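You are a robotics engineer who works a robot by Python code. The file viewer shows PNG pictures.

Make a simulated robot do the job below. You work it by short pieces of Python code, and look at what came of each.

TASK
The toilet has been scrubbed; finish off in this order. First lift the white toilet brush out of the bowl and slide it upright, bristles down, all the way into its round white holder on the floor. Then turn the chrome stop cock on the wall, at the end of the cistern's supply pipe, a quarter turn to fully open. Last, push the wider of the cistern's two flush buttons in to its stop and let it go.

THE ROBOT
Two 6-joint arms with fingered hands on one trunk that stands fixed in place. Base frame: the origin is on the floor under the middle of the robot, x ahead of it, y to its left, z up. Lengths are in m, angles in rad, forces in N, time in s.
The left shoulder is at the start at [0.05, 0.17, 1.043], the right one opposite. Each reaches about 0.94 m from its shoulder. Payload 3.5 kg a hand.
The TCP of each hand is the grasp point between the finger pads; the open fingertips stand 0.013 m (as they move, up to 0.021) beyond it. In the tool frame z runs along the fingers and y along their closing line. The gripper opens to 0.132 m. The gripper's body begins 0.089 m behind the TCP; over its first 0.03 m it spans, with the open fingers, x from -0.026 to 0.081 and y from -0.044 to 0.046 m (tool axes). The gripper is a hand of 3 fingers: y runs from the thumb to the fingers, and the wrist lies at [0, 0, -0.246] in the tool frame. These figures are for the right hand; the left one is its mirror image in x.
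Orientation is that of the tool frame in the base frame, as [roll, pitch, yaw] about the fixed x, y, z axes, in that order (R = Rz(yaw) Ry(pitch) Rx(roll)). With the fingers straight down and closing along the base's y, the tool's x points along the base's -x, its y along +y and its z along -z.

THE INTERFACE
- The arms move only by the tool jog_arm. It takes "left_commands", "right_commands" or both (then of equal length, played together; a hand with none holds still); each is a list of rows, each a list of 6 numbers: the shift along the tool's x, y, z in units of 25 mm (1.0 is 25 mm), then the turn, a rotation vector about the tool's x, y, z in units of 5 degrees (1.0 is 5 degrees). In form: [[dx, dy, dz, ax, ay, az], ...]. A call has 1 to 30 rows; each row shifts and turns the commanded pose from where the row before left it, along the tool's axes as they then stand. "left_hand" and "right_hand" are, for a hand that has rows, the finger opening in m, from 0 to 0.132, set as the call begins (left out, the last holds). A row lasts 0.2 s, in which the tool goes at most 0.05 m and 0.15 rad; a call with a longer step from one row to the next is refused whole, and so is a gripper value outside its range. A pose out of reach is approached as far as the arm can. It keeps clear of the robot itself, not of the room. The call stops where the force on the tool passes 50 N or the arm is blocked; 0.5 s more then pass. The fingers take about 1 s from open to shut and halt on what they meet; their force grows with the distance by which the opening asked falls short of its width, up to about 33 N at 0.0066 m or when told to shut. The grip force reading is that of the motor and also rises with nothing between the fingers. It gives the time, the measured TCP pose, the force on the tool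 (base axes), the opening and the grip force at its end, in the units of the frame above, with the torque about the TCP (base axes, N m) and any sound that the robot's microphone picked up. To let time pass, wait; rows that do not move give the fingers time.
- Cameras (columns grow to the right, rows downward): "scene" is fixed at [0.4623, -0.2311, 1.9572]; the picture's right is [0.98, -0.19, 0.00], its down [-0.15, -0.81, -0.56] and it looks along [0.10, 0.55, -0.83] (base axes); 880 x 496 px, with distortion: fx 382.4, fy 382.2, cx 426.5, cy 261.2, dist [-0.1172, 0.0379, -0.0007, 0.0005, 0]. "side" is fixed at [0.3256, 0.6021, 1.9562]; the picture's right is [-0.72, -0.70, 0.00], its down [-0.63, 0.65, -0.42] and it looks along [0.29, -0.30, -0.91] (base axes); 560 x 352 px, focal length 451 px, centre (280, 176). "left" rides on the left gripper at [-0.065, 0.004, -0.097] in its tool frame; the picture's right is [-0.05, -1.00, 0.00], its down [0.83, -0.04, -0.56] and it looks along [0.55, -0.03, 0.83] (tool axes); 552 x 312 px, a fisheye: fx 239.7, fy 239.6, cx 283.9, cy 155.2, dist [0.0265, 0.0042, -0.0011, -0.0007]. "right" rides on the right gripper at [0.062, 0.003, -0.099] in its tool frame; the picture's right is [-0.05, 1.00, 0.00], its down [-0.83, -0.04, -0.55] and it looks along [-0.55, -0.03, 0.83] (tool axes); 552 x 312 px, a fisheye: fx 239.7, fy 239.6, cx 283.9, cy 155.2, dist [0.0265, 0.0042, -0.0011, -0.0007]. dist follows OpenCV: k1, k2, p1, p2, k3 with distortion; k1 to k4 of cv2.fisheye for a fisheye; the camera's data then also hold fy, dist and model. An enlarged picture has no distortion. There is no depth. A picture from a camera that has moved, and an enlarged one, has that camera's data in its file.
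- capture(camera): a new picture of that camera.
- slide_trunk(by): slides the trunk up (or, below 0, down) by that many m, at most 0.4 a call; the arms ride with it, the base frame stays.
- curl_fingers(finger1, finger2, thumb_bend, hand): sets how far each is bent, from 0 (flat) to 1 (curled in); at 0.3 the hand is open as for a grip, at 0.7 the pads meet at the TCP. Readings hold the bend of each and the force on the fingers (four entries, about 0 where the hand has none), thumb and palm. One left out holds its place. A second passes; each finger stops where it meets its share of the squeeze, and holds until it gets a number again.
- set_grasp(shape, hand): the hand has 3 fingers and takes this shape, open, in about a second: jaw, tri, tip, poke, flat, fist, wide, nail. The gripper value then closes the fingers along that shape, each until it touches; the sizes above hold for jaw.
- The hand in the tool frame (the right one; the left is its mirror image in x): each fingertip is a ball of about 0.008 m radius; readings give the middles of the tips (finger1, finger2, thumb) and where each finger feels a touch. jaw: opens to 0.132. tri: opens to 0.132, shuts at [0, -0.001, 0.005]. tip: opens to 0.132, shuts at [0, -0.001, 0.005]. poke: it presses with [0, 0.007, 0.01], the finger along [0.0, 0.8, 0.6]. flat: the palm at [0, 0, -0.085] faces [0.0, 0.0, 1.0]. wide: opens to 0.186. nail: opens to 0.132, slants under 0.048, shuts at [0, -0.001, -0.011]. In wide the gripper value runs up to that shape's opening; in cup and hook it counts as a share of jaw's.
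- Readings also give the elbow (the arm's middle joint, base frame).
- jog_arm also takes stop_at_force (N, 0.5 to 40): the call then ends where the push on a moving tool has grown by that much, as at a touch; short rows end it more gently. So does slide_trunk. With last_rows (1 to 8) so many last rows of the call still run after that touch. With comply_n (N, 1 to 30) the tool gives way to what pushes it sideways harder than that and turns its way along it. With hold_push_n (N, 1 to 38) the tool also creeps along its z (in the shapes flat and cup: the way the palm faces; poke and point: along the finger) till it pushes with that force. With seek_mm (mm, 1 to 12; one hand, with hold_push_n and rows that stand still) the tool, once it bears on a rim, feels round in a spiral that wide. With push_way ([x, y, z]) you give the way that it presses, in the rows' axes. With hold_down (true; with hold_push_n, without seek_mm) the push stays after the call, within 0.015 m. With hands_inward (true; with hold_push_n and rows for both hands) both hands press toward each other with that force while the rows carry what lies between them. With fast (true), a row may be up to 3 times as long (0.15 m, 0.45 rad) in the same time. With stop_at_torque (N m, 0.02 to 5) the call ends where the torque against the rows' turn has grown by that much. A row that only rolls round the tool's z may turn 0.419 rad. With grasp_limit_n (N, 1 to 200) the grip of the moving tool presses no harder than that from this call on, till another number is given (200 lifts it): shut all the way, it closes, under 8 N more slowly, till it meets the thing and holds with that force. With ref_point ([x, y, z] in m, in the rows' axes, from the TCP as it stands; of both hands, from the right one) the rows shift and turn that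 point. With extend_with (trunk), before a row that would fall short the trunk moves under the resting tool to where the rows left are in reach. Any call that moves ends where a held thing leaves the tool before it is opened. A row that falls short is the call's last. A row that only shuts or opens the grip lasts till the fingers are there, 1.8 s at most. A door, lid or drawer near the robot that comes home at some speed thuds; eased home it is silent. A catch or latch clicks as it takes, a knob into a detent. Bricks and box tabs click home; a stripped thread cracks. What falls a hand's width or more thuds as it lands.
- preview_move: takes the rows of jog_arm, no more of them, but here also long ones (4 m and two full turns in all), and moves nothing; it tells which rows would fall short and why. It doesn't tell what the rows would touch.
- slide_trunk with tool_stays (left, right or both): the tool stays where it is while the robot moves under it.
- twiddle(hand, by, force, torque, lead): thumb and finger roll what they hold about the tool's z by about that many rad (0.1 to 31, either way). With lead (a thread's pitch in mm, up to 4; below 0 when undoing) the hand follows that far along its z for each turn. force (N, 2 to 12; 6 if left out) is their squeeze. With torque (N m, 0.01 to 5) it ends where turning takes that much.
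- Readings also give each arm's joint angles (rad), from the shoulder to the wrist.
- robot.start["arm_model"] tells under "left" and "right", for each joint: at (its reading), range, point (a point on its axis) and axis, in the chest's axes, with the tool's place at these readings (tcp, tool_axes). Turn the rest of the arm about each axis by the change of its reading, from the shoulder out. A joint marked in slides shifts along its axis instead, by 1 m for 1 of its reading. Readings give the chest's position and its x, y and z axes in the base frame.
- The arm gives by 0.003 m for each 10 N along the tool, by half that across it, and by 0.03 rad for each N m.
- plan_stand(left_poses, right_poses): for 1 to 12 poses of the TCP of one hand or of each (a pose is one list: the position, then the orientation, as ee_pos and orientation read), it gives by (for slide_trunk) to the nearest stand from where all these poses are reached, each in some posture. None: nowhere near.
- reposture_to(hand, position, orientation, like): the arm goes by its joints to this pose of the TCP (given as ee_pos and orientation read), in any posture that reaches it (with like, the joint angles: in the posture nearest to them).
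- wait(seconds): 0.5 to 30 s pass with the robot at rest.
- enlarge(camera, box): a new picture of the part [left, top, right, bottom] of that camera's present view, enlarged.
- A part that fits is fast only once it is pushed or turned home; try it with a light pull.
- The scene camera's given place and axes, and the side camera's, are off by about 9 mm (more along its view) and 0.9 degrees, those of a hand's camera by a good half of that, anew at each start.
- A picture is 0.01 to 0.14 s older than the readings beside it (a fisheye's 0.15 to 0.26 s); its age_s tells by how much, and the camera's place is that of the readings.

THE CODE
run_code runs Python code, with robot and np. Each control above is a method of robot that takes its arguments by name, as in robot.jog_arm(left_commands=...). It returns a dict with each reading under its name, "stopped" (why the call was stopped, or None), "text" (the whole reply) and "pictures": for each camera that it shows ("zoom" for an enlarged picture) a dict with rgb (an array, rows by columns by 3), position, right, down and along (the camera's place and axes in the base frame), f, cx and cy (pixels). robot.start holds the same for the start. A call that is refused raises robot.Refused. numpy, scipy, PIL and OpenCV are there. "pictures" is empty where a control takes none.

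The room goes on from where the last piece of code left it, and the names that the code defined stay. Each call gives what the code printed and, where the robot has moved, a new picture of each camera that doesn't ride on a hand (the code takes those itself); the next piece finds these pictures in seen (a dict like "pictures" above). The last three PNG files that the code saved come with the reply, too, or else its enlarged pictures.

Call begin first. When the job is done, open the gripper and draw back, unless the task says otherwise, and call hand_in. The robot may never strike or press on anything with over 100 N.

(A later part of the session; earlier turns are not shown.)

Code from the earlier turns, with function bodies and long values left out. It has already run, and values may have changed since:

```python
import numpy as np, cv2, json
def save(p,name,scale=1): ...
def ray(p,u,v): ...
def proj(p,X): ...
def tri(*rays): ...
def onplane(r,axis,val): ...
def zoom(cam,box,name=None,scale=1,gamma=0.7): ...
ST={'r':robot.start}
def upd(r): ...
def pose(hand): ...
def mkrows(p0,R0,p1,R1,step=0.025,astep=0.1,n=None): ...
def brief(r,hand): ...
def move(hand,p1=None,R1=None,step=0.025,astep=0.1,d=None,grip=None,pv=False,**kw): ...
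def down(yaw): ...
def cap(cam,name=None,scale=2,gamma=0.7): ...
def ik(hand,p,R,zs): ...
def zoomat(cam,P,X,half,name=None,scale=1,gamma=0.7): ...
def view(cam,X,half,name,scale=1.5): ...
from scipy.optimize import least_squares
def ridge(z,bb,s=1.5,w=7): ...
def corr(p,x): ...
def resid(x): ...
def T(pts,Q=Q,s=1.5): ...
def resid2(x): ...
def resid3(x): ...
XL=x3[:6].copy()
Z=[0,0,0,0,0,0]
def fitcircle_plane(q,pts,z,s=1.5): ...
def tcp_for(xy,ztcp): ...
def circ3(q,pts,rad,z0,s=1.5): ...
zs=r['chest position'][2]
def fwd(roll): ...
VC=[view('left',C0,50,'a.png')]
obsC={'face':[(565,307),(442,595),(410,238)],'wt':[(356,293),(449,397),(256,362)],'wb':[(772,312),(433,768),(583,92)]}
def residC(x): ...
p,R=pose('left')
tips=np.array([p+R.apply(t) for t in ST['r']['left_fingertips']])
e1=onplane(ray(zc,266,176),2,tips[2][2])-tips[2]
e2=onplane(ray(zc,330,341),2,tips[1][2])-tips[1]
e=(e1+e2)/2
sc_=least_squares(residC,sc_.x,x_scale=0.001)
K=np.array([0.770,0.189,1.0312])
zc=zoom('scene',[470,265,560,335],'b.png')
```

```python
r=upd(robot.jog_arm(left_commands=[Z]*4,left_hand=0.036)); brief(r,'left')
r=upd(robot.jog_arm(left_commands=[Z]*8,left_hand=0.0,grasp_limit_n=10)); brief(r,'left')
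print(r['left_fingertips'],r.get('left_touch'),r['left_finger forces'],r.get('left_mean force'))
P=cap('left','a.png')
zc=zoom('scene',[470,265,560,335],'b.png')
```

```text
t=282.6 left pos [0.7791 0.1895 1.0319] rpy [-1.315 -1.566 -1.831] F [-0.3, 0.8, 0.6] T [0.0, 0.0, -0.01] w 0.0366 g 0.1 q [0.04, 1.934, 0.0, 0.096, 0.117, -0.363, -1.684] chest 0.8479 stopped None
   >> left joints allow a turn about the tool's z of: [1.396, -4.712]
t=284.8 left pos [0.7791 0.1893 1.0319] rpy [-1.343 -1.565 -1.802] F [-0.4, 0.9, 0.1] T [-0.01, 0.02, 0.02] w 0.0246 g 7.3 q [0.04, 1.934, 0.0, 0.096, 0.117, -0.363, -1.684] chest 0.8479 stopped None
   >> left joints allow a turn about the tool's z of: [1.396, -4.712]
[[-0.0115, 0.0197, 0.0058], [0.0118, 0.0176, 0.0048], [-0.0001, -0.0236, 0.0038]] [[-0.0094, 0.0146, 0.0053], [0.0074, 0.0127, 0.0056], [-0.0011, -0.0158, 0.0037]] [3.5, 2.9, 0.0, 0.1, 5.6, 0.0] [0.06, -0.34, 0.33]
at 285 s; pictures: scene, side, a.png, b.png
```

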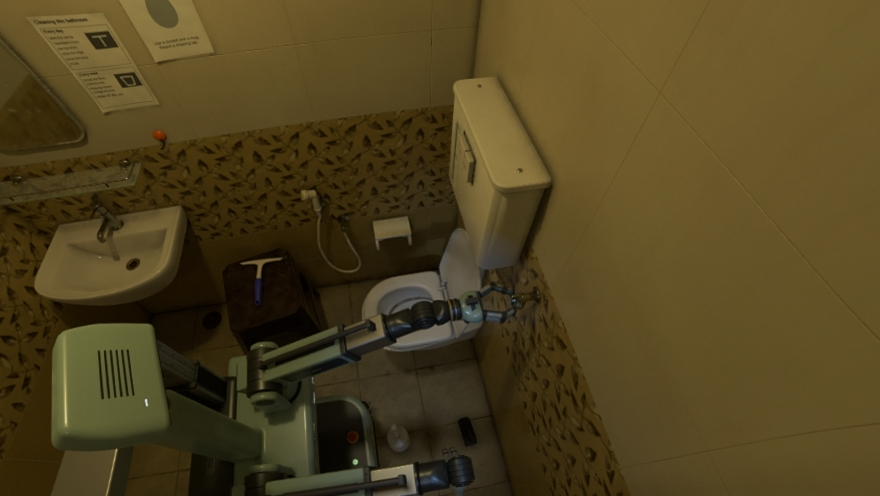

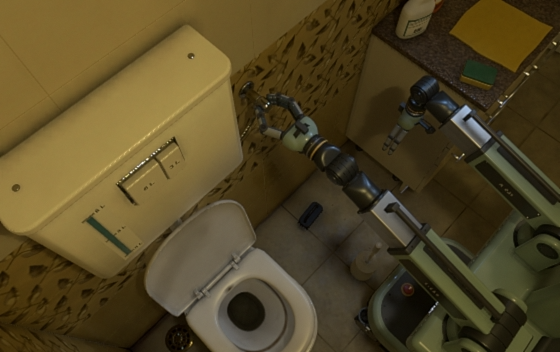

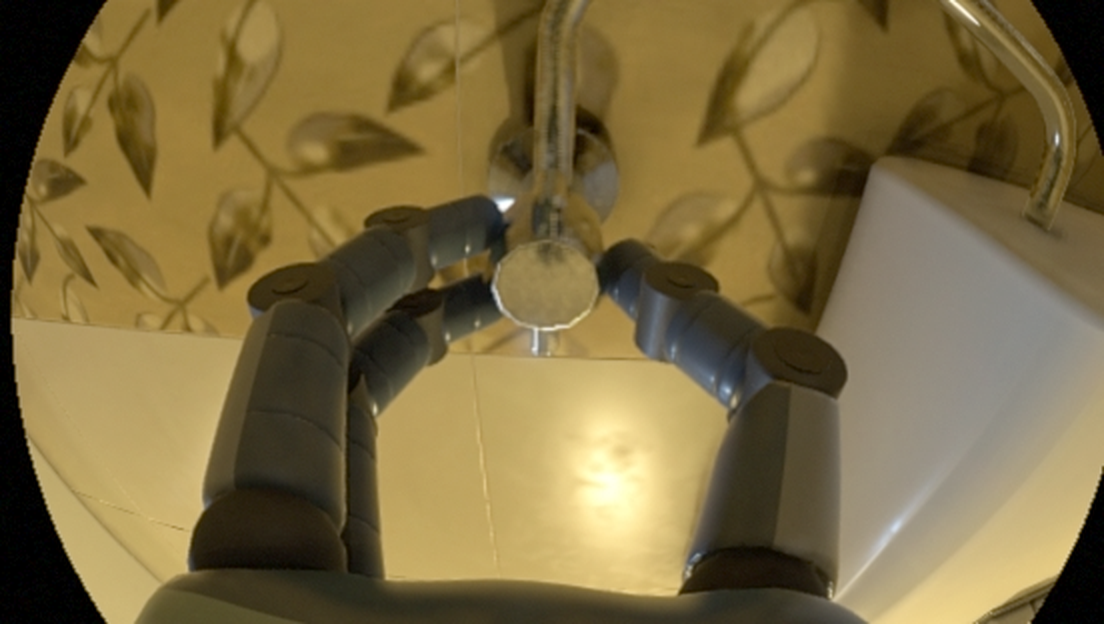

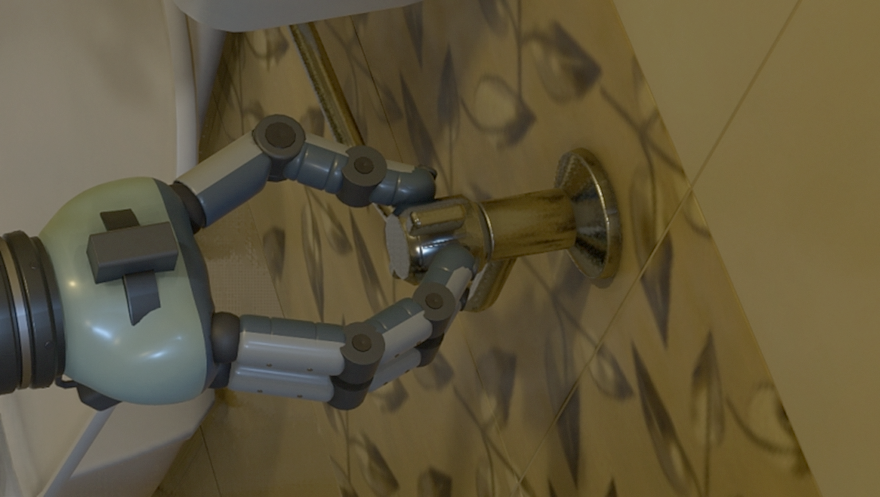

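```python
def knobc(r):
    t=np.array(r['left_fingertips'])[:,:2]
    return least_squares(lambda c:np.hypot(*(t-c[:2]).T)-c[2],[0,0,0.022]).x
r=upd(robot.jog_arm(left_commands=[Z]*6,left_hand=0.0,grasp_limit_n=28)); brief(r,'left')
kc=knobc(r); print(kc,r['left_finger forces'])
ref=[float(kc[0]),float(kc[1]),0.0]
Rk0=pose('left')[1]
def turned(): return -np.degrees((Rk0.inv()*pose('left')[1]).as_rotvec()[2])
r=upd(robot.jog_arm(left_commands=[[0,0,0,0,0,-0.5]]*8,ref_point=ref,stop_at_torque=0.6)); brief(r,'left'); print(turned(),r['left_finger forces'],r['left_fingertips'])
P=cap('left','a.png')
zc=zoom('scene',[470,265,560,335],'b.png')
```

```text
t=286.1 left pos [0.7794 0.1894 1.0321] rpy [-1.272 -1.567 -1.872] F [1.3, 0.4, 1.7] T [0.04, 0.04, -0.02] w 0.0237 g 19.6 q [0.04, 1.934, 0.0, 0.098, 0.119, -0.363, -1.686] chest 0.8479 stopped None
   >> left joints allow a turn about the tool's z of: [1.396, -4.712]
[-0.0016 -0.0007  0.0216] [9.8, 8.8, 0.1, 0.0, 17.4, 0.0]
t=288.1 left pos [0.7808 0.1904 1.0317] rpy [ 1.562 -1.228  1.58 ] F [2.8, 0.9, 0.5] T [0.1, 0.02, -0.02] w 0.024 g 28.0 q [0.04, 1.934, 0.0, 0.098, 0.113, -0.361, -1.335] chest 0.8479 stopped None
   >> left joints allow a turn about the tool's z of: [1.745, -4.363]
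19.847544442003116 [15.9, 12.1, 0.1, 0.1, 25.4, 0.1] [[-0.0123, 0.0181, 0.005], [0.0119, 0.0162, 0.0043], [0.0006, -0.0219, 0.0032]]
at 288 s; pictures: scene, side, a.png, b.png
```

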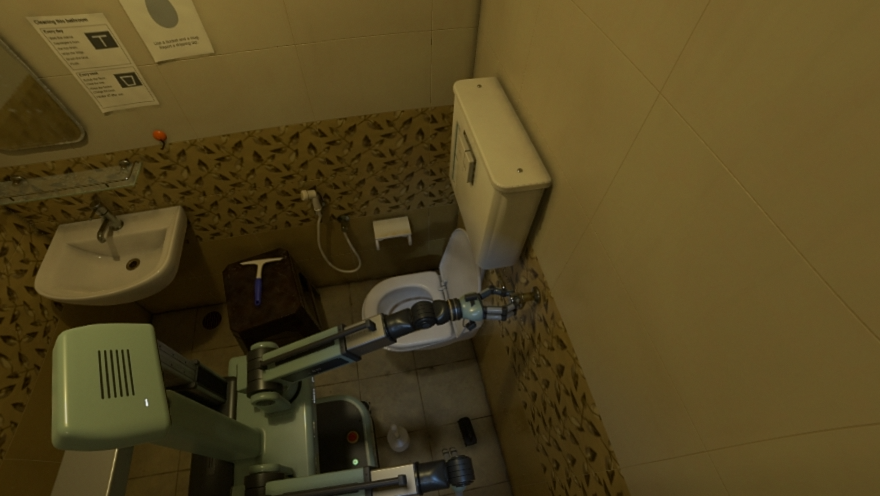

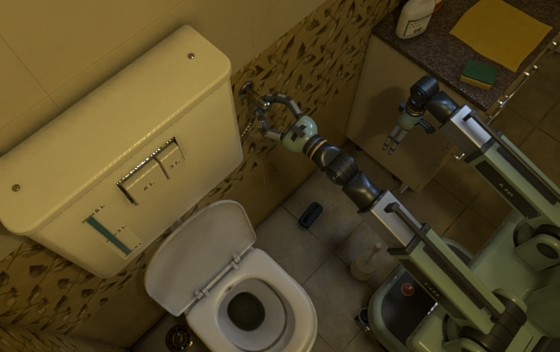

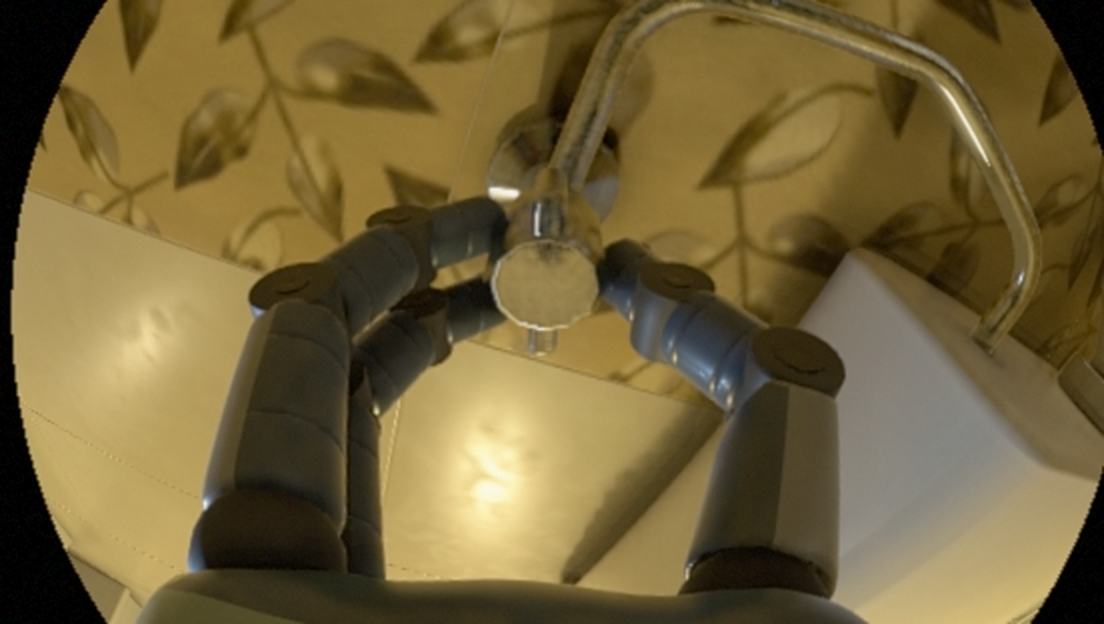

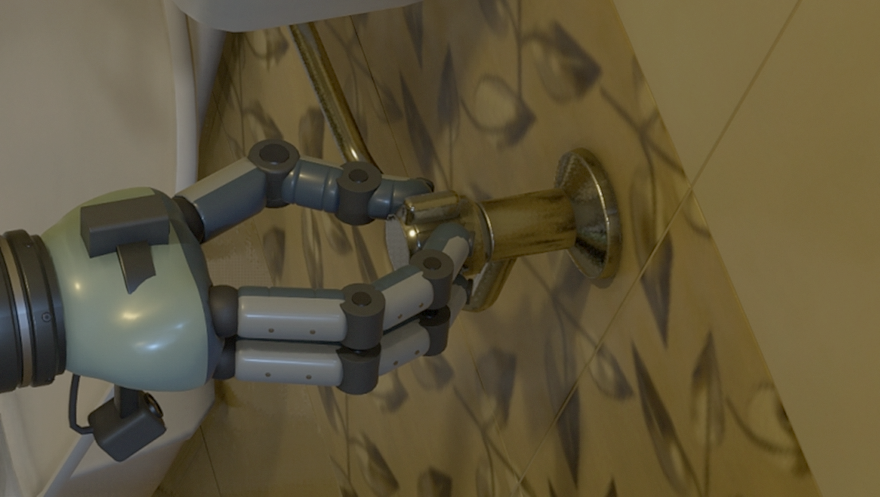

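```python
r=upd(robot.jog_arm(left_commands=[[0,0,0,0,0,-0.6]]*20,ref_point=ref,stop_at_torque=0.3)); brief(r,'left'); print(turned(),r['left_finger forces'])
P=cap('left','a.png')
if not r['stopped']:
    r=upd(robot.jog_arm(left_commands=[[0,0,0,0,0,-0.15]]*24,ref_point=ref,stop_at_torque=0.15)); brief(r,'left'); print(turned(),r['left_finger forces'])
P=cap('left','b.png')
zg=zoom('side',[70,190,150,270],'c.png',1.5)
```

```text
t=292.5 left pos [0.7794 0.1913 1.03  ] rpy [ 1.568 -0.182  1.571] F [2.0, -1.0, 0.6] T [0.09, -0.08, -0.01] w 0.024 g 27.6 q [0.044, 1.93, 0.0, 0.096, 0.133, -0.356, -0.305] chest 0.8479 stopped None
   >> left joints allow a turn about the tool's z of: [2.618, -3.316]
79.77972018766992 [16.7, 12.3, 0.0, 0.0, 26.7, 0.0]
t=296.8 left pos [0.7794 0.1914 1.0296] rpy [1.564 0.036 1.573] F [0.9, -0.6, 0.0] T [0.13, -0.04, 0.03] w 0.024 g 28.6 q [0.044, 1.927, 0.0, 0.096, 0.122, -0.351, -0.077] chest 0.8479 stopped stopped in row 20 (left hand): the torque grew by the amount asked; the commanded pose is now the measured one
   >> left joints allow a turn about the tool's z of: [2.967, -2.967]
   >> stopped in row 20 (left hand): the torque grew by the amount asked; the commanded pose is now the measured one
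92.269000993329 [18.6, 12.8, 0.1, 0.0, 27.7, 0.0]
at 297 s; pictures: scene, side, a.png, b.png, c.png
```

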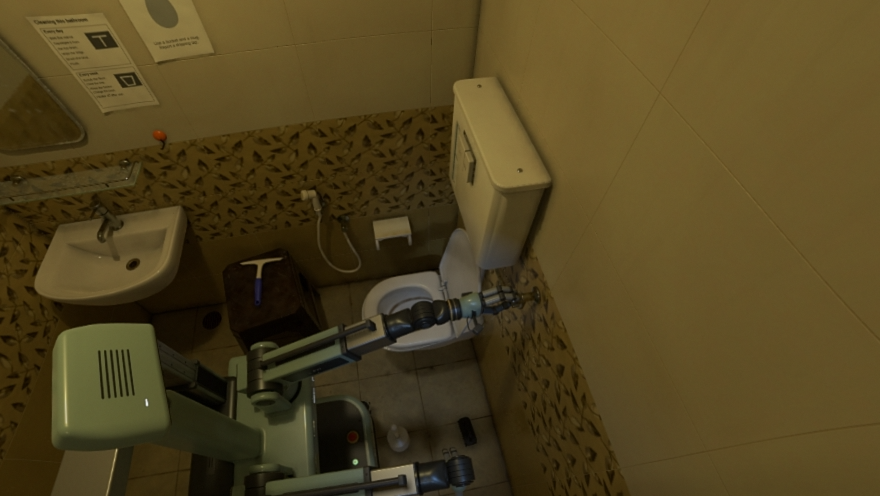

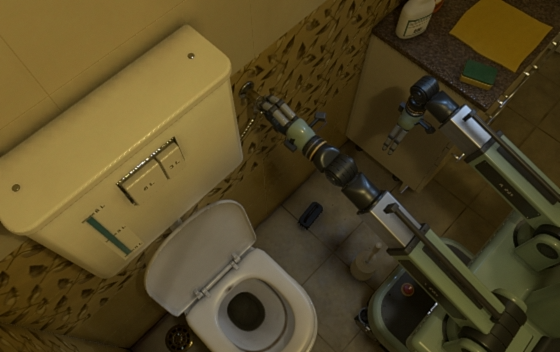

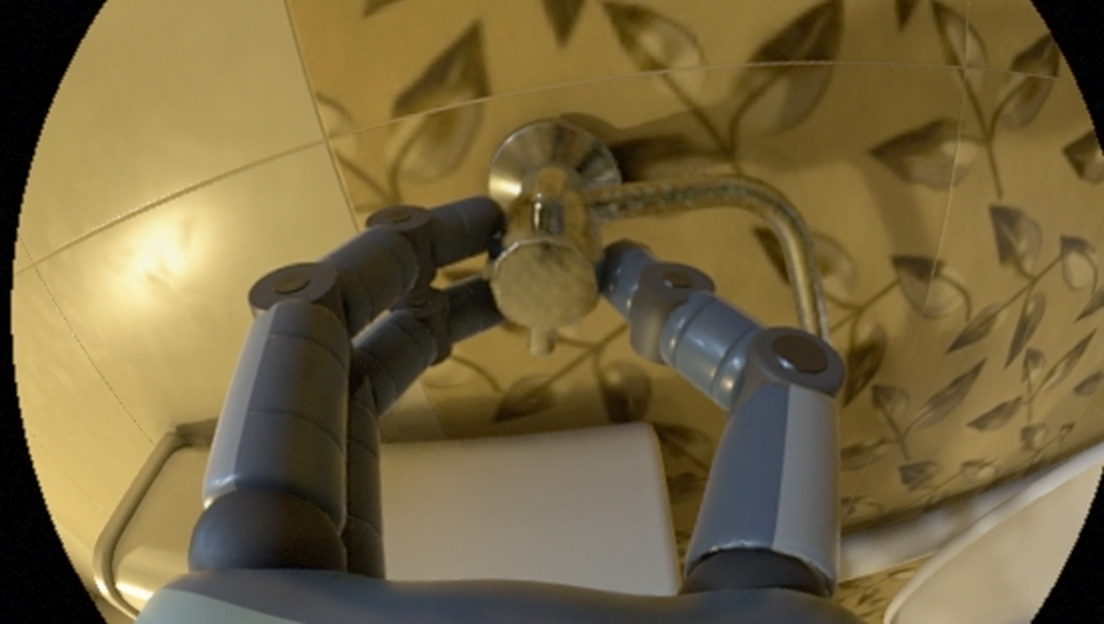

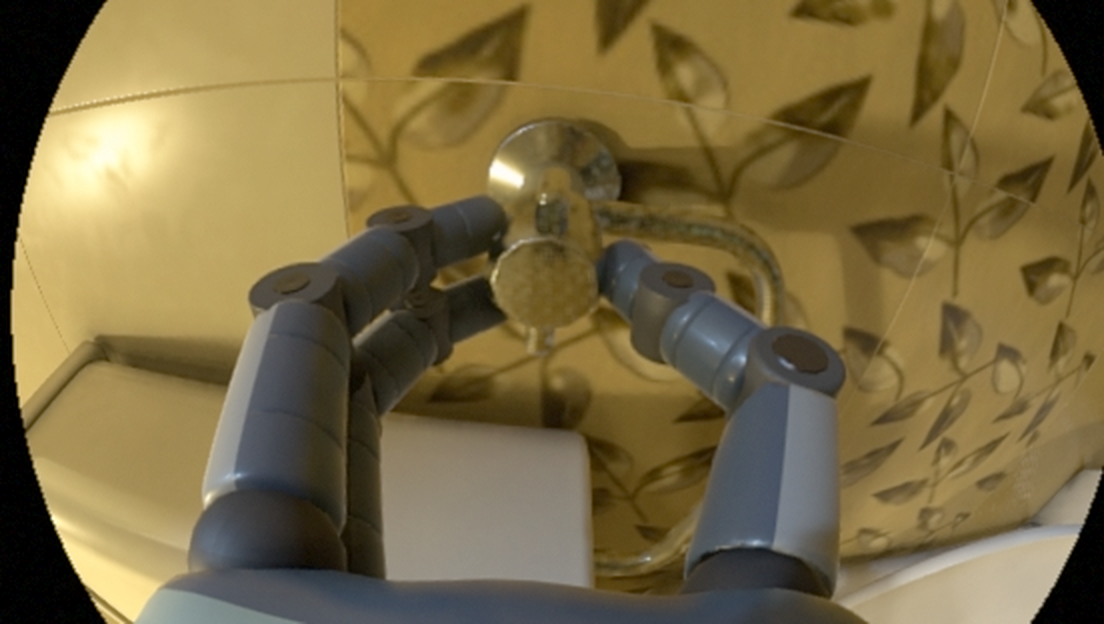

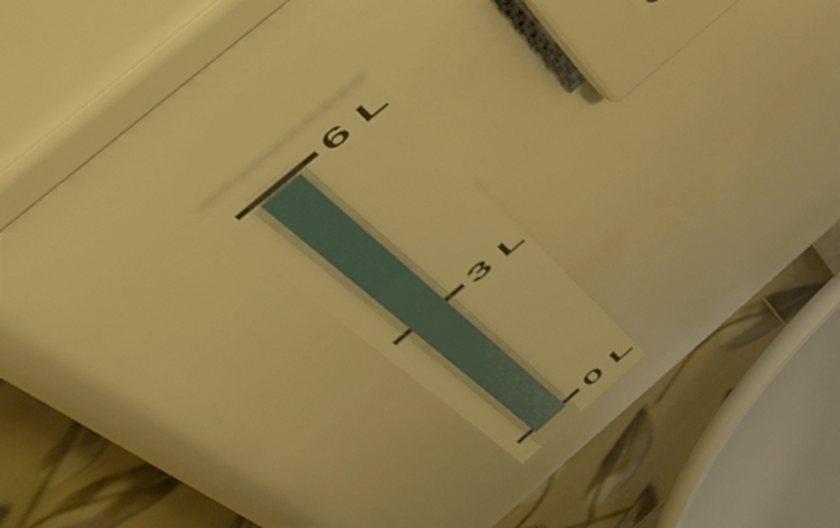

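```python
r=upd(robot.jog_arm(left_commands=[[0,0,0,0,0,-0.1]]*16,ref_point=ref,stop_at_torque=0.2)); brief(r,'left'); print(turned(),r['left_finger forces'])
r=upd(robot.jog_arm(left_commands=[Z]*4,left_hand=0.0,grasp_limit_n=6)); brief(r,'left')
r=upd(robot.jog_arm(left_commands=[Z]*7,left_hand=0.065)); brief(r,'left')
r=move('left',[0.72,0.19,1.031],fwd(0),step=0.008,stop_at_force=3)
zk=view('left',K,60,'a.png')
zc=zoom('scene',[490,265,560,325],'b.png')
```

```text
t=298.5 left pos [0.7795 0.1914 1.0295] rpy [1.562 0.058 1.572] F [-1.1, 0.4, -0.1] T [0.32, -0.03, -0.01] w 0.024 g 28.2 q [0.044, 1.927, 0.0, 0.096, 0.122, -0.349, -0.058] chest 0.8479 stopped stopped in row 4 (left hand): the torque grew by the amount asked; the commanded pose is now the measured one
   >> left joints allow a turn about the tool's z of: [2.967, -2.967]
   >> stopped in row 4 (left hand): the torque grew by the amount asked; the commanded pose is now the measured one
93.52934196137105 [19.8, 12.4, 0.0, 0.0, 28.9, 0.1]
t=299.8 left pos [0.7791 0.1914 1.0297] rpy [1.564 0.063 1.574] F [-1.3, 0.6, 0.6] T [0.1, -0.01, 0.02] w 0.0246 g 6.7 q [0.044, 1.927, 0.0, 0.096, 0.122, -0.351, -0.051] chest 0.8479 stopped None
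   >> left joints allow a turn about the tool's z of: [2.967, -2.967]
t=302.2 left pos [0.7796 0.1914 1.0296] rpy [1.563 0.065 1.571] F [0.3, 0.4, -0.4] T [0.01, 0.0, 0.01] w 0.0638 g 0.0 q [0.044, 1.927, 0.0, 0.096, 0.122, -0.351, -0.047] chest 0.8479 stopped None
   >> left joints allow a turn about the tool's z of: [2.967, -2.967]
t=305.1 left pos [0.7214 0.1901 1.0321] rpy [1.568 0.003 1.571] F [0.6, -0.7, 0.2] T [0.0, 0.0, 0.02] w 0.0638 g 0.1 q [0.045, 1.977, 0.0, 0.042, 0.113, -0.405, -0.103] chest 0.8479 stopped None
   >> left joints allow a turn about the tool's z of: [2.793, -3.142]
at 305 s; pictures: scene, side, a.png, b.png
```

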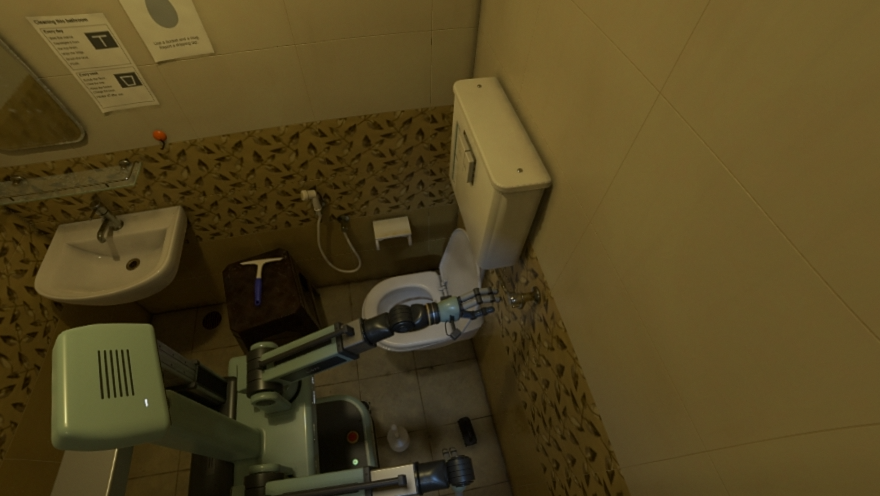

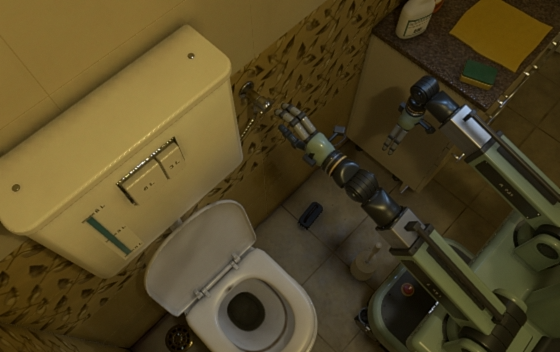

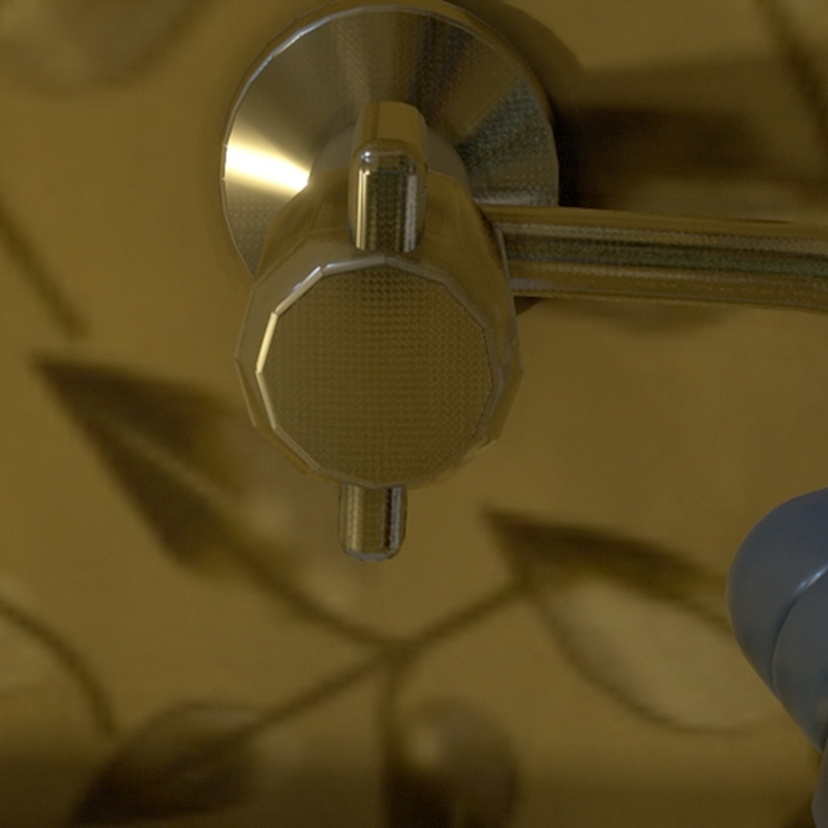

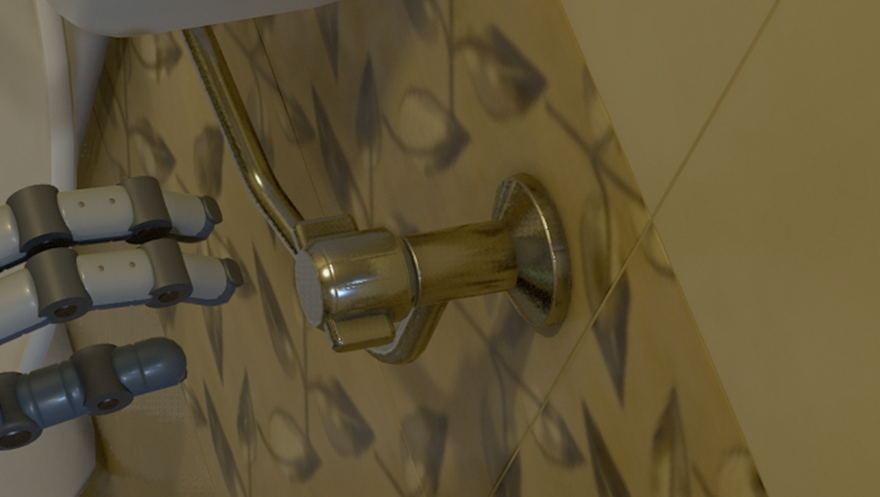

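```python
q=corr(zk,XL)
a=onplane(ray(q,388/1.5,150/1.5),0,0.771); b=onplane(ray(q,371/1.5,555/1.5),0,0.771); print('wing angle from level',np.degrees(np.arctan2(b[2]-a[2],b[1]-a[1])))
for p_ in ([0.65,0.20,1.11],[0.635,0.30,1.13],[0.62,0.42,1.15]): print(ik('left',p_,fwd(0),zs))
r=move('left',[0.685,0.19,1.06],fwd(0),step=0.015)
r=move('left',[0.65,0.20,1.11],fwd(0),step=0.015)
r=move('left',[0.60,0.44,1.13],fwd(0),step=0.025)
r=upd(robot.slide_trunk(by=0.12)); brief(r,'left'); zs=r['chest position'][2]
r=move('left',[0.60,0.533,1.252],fwd(0),step=0.02)
BT=np.array([0.699,0.533,1.252])
VT=[view('left',BT,90,'a.png')]
P=cap('left','b.png')
```

```text
wing angle from level 0.23426533237581937
{'L': np.float64(0.441), 'el': np.float64(36.4), 'pan': np.float64(4.8), 'pitch': np.float64(36.7), 'ok': True}
{'L': np.float64(0.46), 'el': np.float64(37.8), 'pan': np.float64(21.0), 'pitch': np.float64(42.5), 'ok': True}
{'L': np.float64(0.509), 'el': np.float64(36.4), 'pan': np.float64(37.7), 'pitch': np.float64(50.4), 'ok': True}
t=306.4 left pos [0.6839 0.1891 1.0592] rpy [1.568 0.003 1.573] F [-0.3, -0.2, -0.1] T [0.01, 0.0, 0.01] w 0.0638 g 0.1 q [0.049, 2.066, 0.0, 0.021, 0.101, -0.496, -0.087] chest 0.8479 stopped None
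   >> left joints allow a turn about the tool's z of: [2.793, -2.967]
t=307.8 left pos [0.65   0.2001 1.1114] rpy [1.578 0.001 1.57 ] F [-0.9, -0.3, -0.7] T [0.02, -0.01, -0.02] w 0.0638 g 0.1 q [0.086, 2.211, 0.0, 0.023, 0.141, -0.653, -0.112] chest 0.8479 stopped None
   >> left joints allow a turn about the tool's z of: [2.793, -3.142]
t=310.3 left pos [0.6001 0.44   1.1307] rpy [ 1.567 -0.006  1.57 ] F [0.7, 0.3, -1.0] T [-0.03, 0.02, 0.01] w 0.0638 g 0.1 q [0.728, 2.176, 0.0, 0.075, 1.007, -0.909, -0.775] chest 0.8479 stopped None
   >> left joints allow a turn about the tool's z of: [2.094, -3.665]
t=312.3 left pos [0.6014 0.4412 1.2504] rpy [ 1.567 -0.006  1.57 ] F [-0.6, -0.1, -0.5] T [0.0, 0.02, 0.01] w 0.0638 g 0.1 q [0.728, 2.176, 0.0, 0.075, 1.005, -0.908, -0.775] chest 0.968 stopped None
t=313.9 left pos [0.599  0.5328 1.2521] rpy [1.568 0.004 1.566] F [-0.5, 0.1, -0.4] T [0.01, 0.02, 0.04] w 0.0638 g 0.1 q [0.876, 2.112, 0.0, 0.133, 1.171, -0.991, -0.908] chest 0.9679 stopped None
   >> left joints allow a turn about the tool's z of: [2.094, -3.84]
at 314 s; pictures: scene, side, a.png, b.png
```

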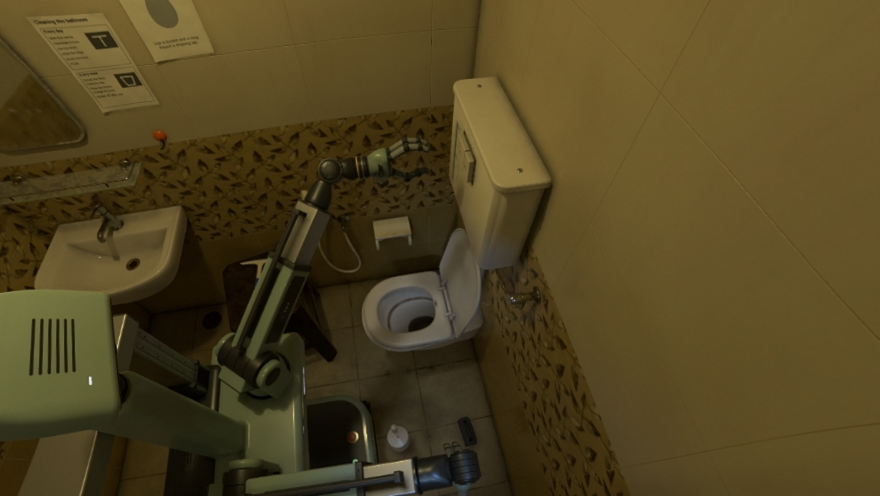

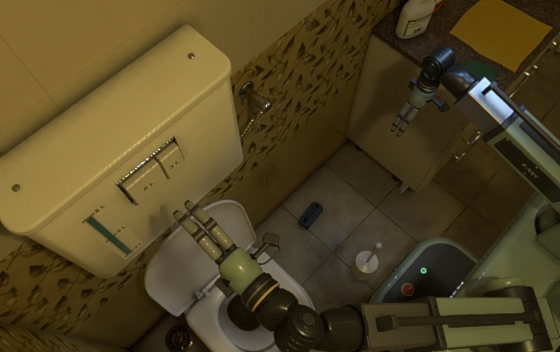

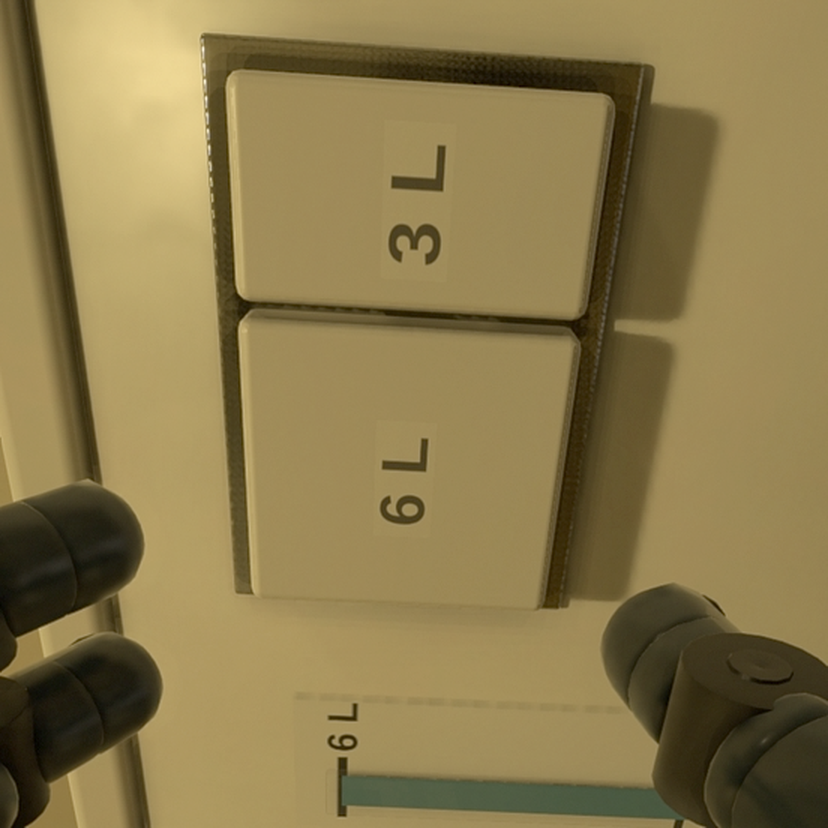

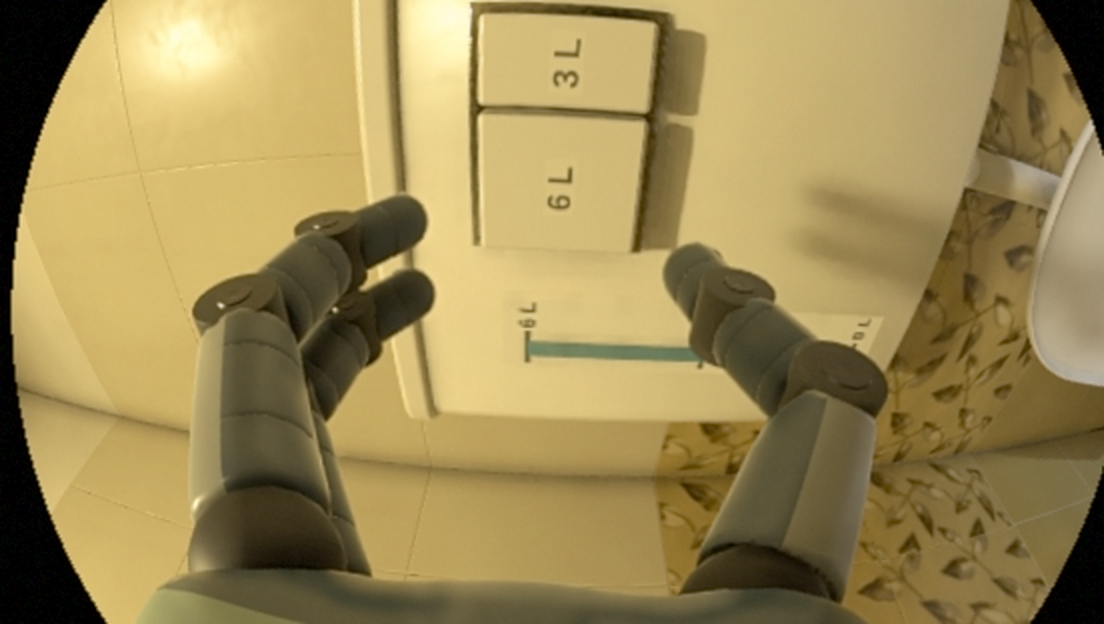

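```python
r=move('left',[0.62,0.54,1.245],fwd(90),step=0.02,astep=0.13)
VT.append(view('left',BT,90,'a.png'))
```

```text
t=317.0 left pos [0.6201 0.5396 1.2453] rpy [1.367 1.568 1.369] F [0.7, 0.2, 0.5] T [0.01, 0.01, -0.01] w 0.0638 g 0.1 q [0.85, 2.084, 0.0, 0.143, 1.162, -0.956, 0.641] chest 0.9679 stopped None
   >> left joints allow a turn about the tool's z of: [3.665, -2.269]
at 317 s; pictures: scene, side, a.png
```

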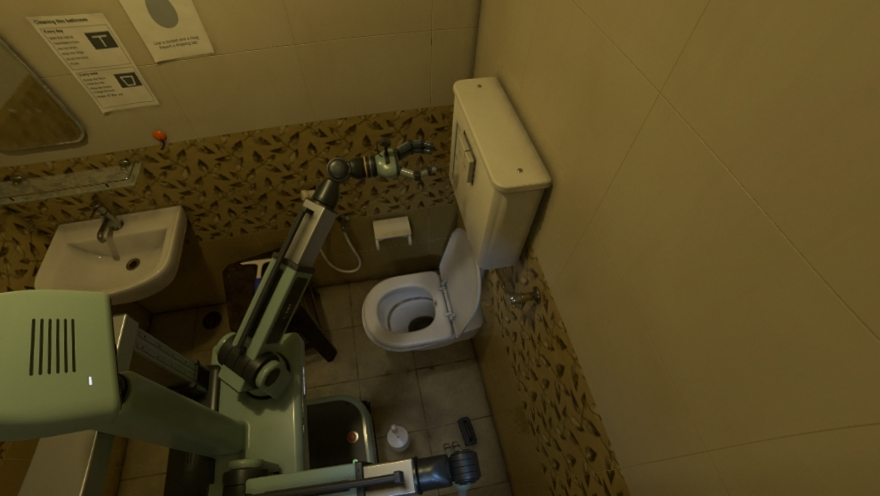

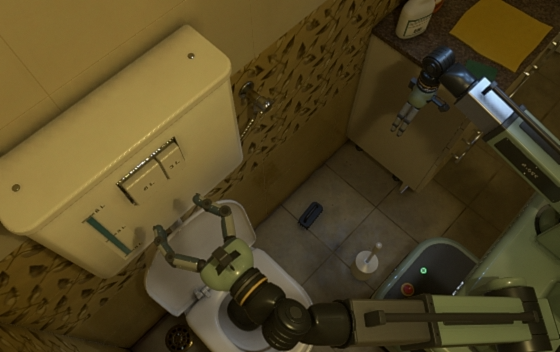

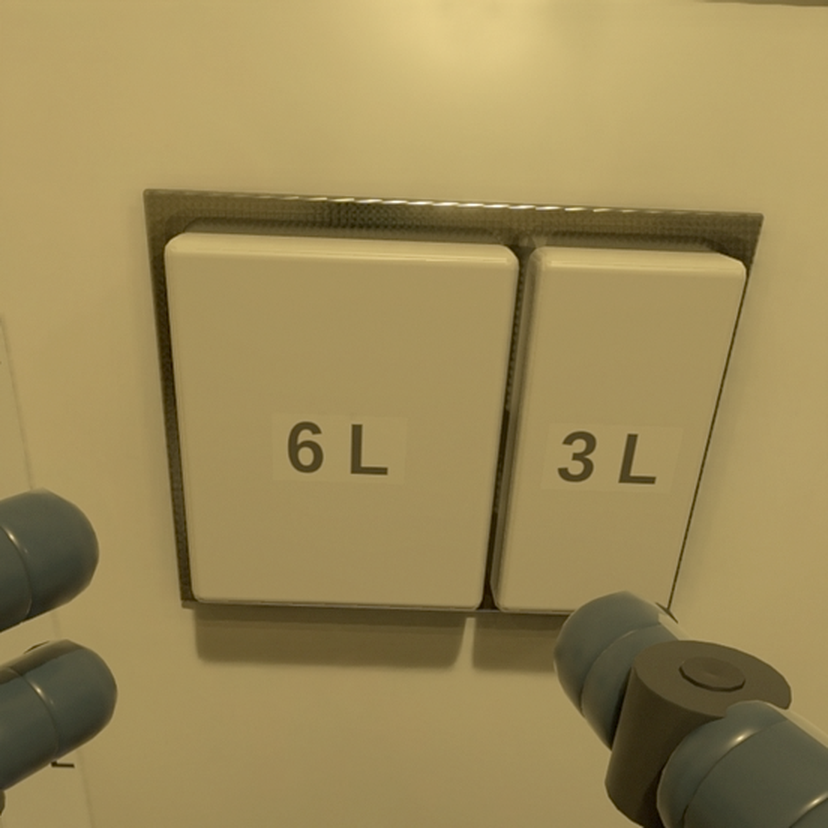

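```python
QT=[corr(z,XL) for z in VT]
for n,o in dict(tr=[(242,322),(517,262)],br=[(578,340),(482,608)],bl=[(538,609),(194,600)],tl=[(252,596),(166,251)],c=[(405,480),(339,450)],c3=[(416,202),(609,458)]).items(): print(n,T(o,QT))
BT=T([(405,480),(339,450)],QT)[0]
r=move('left',[0.63,BT[1],BT[2]],fwd(0),step=0.02,astep=0.13)
r=upd(robot.jog_arm(left_commands=[Z]*8,left_hand=0.0,grasp_limit_n=15)); brief(r,'left'); print(r['left_fingertips'])
r=move('left',[BT[0]-0.035,BT[1]+0.002,BT[2]],fwd(0),step=0.006,stop_at_force=2)
P=cap('left','a.png')
zb=zoom('side',[100,125,200,225],'b.png',1.5)
zb2=zoom('scene',[425,125,505,205],'c.png')
```

```text
tr (array([0.6924, 0.5092, 1.2839]), array([0.0019, 0.0019]))
br (array([0.6919, 0.5082, 1.2148]), array([0.0028, 0.0028]))
bl (array([0.6922, 0.5711, 1.2144]), array([0.0018, 0.0018]))
tl (array([0.6899, 0.5708, 1.2837]), array([0.0011, 0.0011]))
c (array([0.6918, 0.5402, 1.2488]), array([0.0021, 0.0021]))
c3 (array([0.6938, 0.4857, 1.2492]), array([0.002, 0.002]))
t=320.0 left pos [0.6306 0.5413 1.2493] rpy [1.578 0.003 1.577] F [-0.5, 0.4, -0.4] T [0.03, 0.01, -0.02] w 0.0638 g 0.1 q [0.834, 2.087, 0.0, 0.152, 1.136, -0.946, -0.908] chest 0.9679 stopped None
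   >> left joints allow a turn about the tool's z of: [2.094, -3.84]
t=323.8 left pos [0.6306 0.5412 1.2494] rpy [1.578 0.005 1.577] F [0.2, -0.5, -0.2] T [-0.02, -0.02, 0.01] w 0.0 g 15.3 q [0.834, 2.087, 0.0, 0.152, 1.136, -0.946, -0.906] chest 0.9679 stopped None
   >> left joints allow a turn about the tool's z of: [2.094, -3.84]
[[-0.0115, 0.0017, 0.0049], [0.0121, 0.0016, 0.0043], [0.0004, -0.0037, 0.0025]]
t=325.5 left pos [0.6561 0.542  1.2473] rpy [ 1.566 -0.004  1.57 ] F [0.5, -0.4, -0.6] T [0.0, -0.01, -0.02] w 0.0 g 15.6 q [0.801, 2.066, 0.0, 0.168, 1.145, -0.911, -0.932] chest 0.9679 stopped None
   >> left joints allow a turn about the tool's z of: [2.094, -3.84]
at 327 s; pictures: scene, side, a.png, b.png, c.png
```

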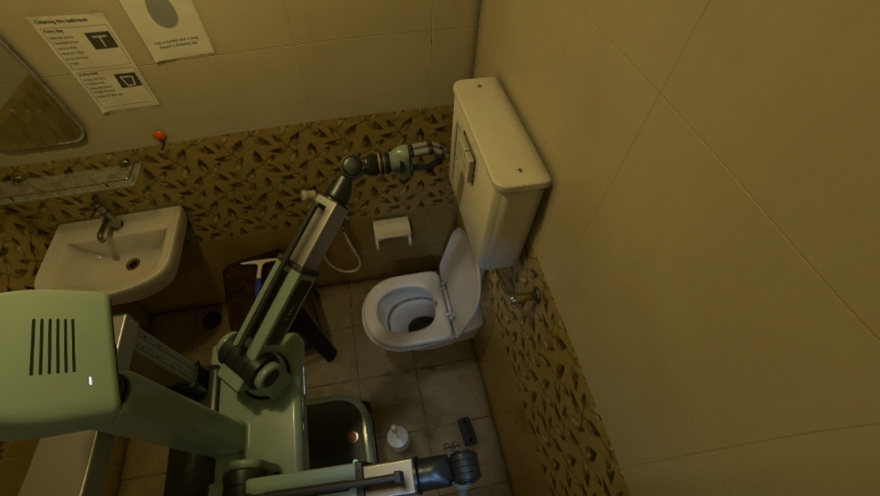

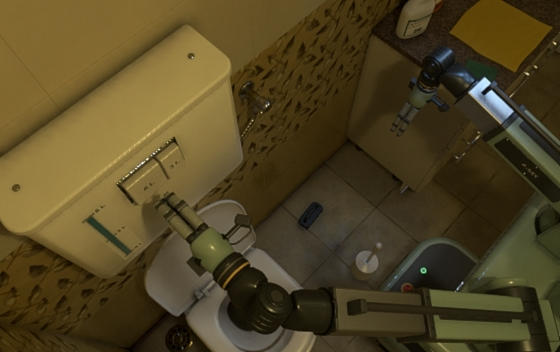

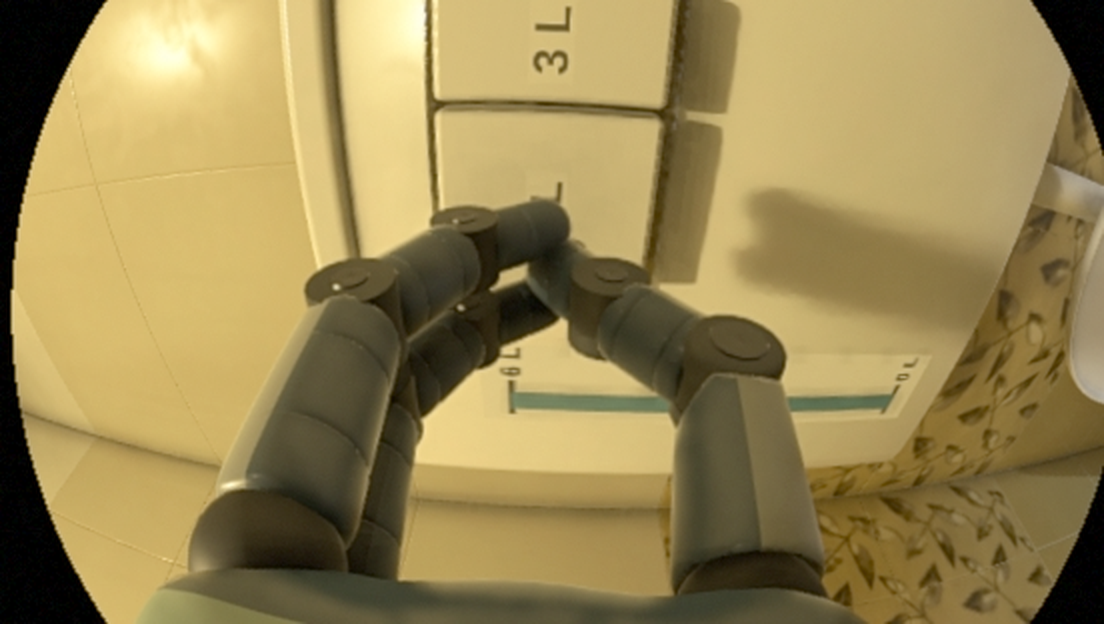

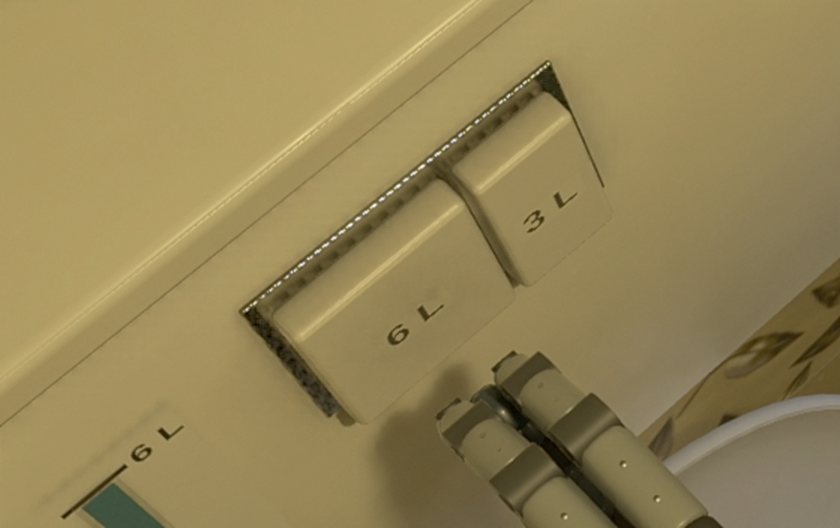

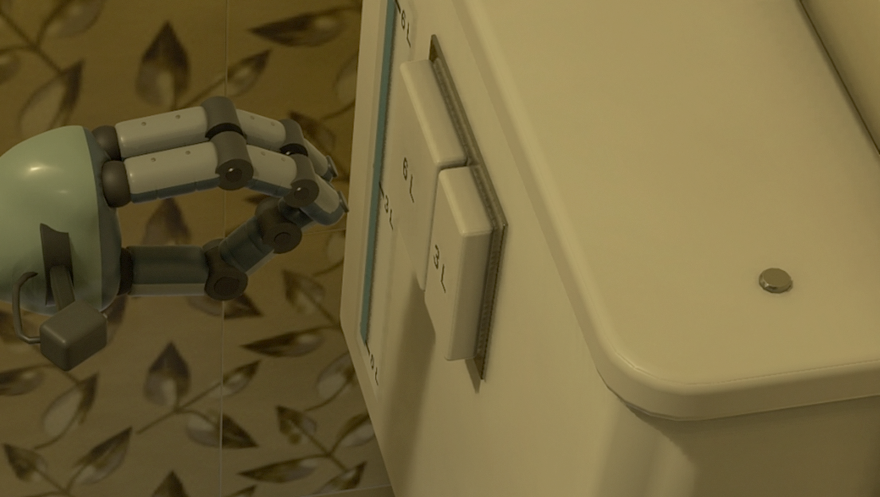

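```python
r=move('left',[BT[0]-0.003,0.541,1.249],fwd(0),step=0.002,stop_at_force=1.5)
x0=r['left_ee_pos'][0]; log=[]
def snd(r): return [ln for ln in r['text'].split('\n') if not ln.startswith(('left','right','time','chest','trunk'))]
if r['stopped']:
    for i in range(14):
        r=upd(robot.jog_arm(left_commands=[[0,0,0.1,0,0,0],Z,Z]))
        F=r.get('left_mean force',r['left_wrist_force'])
        log.append((r['left_ee_pos'][0]-x0,-F[0])); print(i,round(r['time'],1),np.round(log[-1],4),F,r['left_fingertips'][0],snd(r))
        if -F[0]>24 or r['stopped']: break
        if len(log)>3 and -F[0]>14 and log[-1][1]-log[-2][1]>3.5 and log[-2][1]-log[-3][1]>3.5: break
zb=zoom('side',[100,125,200,225],'b.png',1.5)
zb2=zoom('scene',[425,125,505,205],'c.png')
P=cap('left','a.png')
```

```text
t=333.0 left pos [0.6874 0.5405 1.2506] rpy [ 1.577 -0.003  1.569] F [-0.2, -0.3, 0.2] T [-0.04, -0.01, 0.01] w 0.0 g 14.7 q [0.757, 2.056, 0.0, 0.188, 1.108, -0.878, -0.92] chest 0.9679 stopped stopped in row 17 (left hand): the force on the tool changed by as much as was asked; the commanded pose now lies on the row's line, as far along as the tool got
   >> left joints allow a turn about the tool's z of: [2.094, -3.84]
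   >> stopped in row 17 (left hand): the force on the tool changed by as much as was asked; the commanded pose now lies on the row's line, as far along as the tool got
0 333.7 [0.0005 2.39  ] [-2.39, -1.22, -0.3] [-0.0115, 0.0017, 0.0049] []
1 334.4 [0.0031 4.22  ] [-4.22, 0.13, 0.08] [-0.0115, 0.0017, 0.0049] []
2 335.1 [0.0044 5.94  ] [-5.94, -0.18, -0.43] [-0.0115, 0.0017, 0.0049] []
3 335.9 [0.0064 7.06  ] [-7.06, 0.3, 0.11] [-0.0115, 0.0017, 0.0049] ['heard: click']
4 336.7 [0.0085 8.27  ] [-8.27, -0.42, 0.09] [-0.0118, 0.0012, 0.0042] []
5 337.5 [0.0096 9.72  ] [-9.72, -0.26, -0.23] [-0.0117, 0.0017, 0.0038] []
6 338.4 [ 0.0108 13.04  ] [-13.04, -0.6, 0.13] [-0.0124, 0.0011, 0.0041] []
7 339.1 [ 0.0111 17.78  ] [-17.78, -2.31, -0.02] [-0.0124, 0.0011, 0.0041] []
8 339.8 [ 0.0112 21.01  ] [-21.01, -2.06, 0.54] [-0.0124, 0.0011, 0.0041] []
9 340.6 [ 0.0107 27.36  ] [-27.36, -3.3, 0.19] [-0.0117, 0.0009, 0.003] []
at 341 s; pictures: scene, side, b.png, c.png, a.png
```

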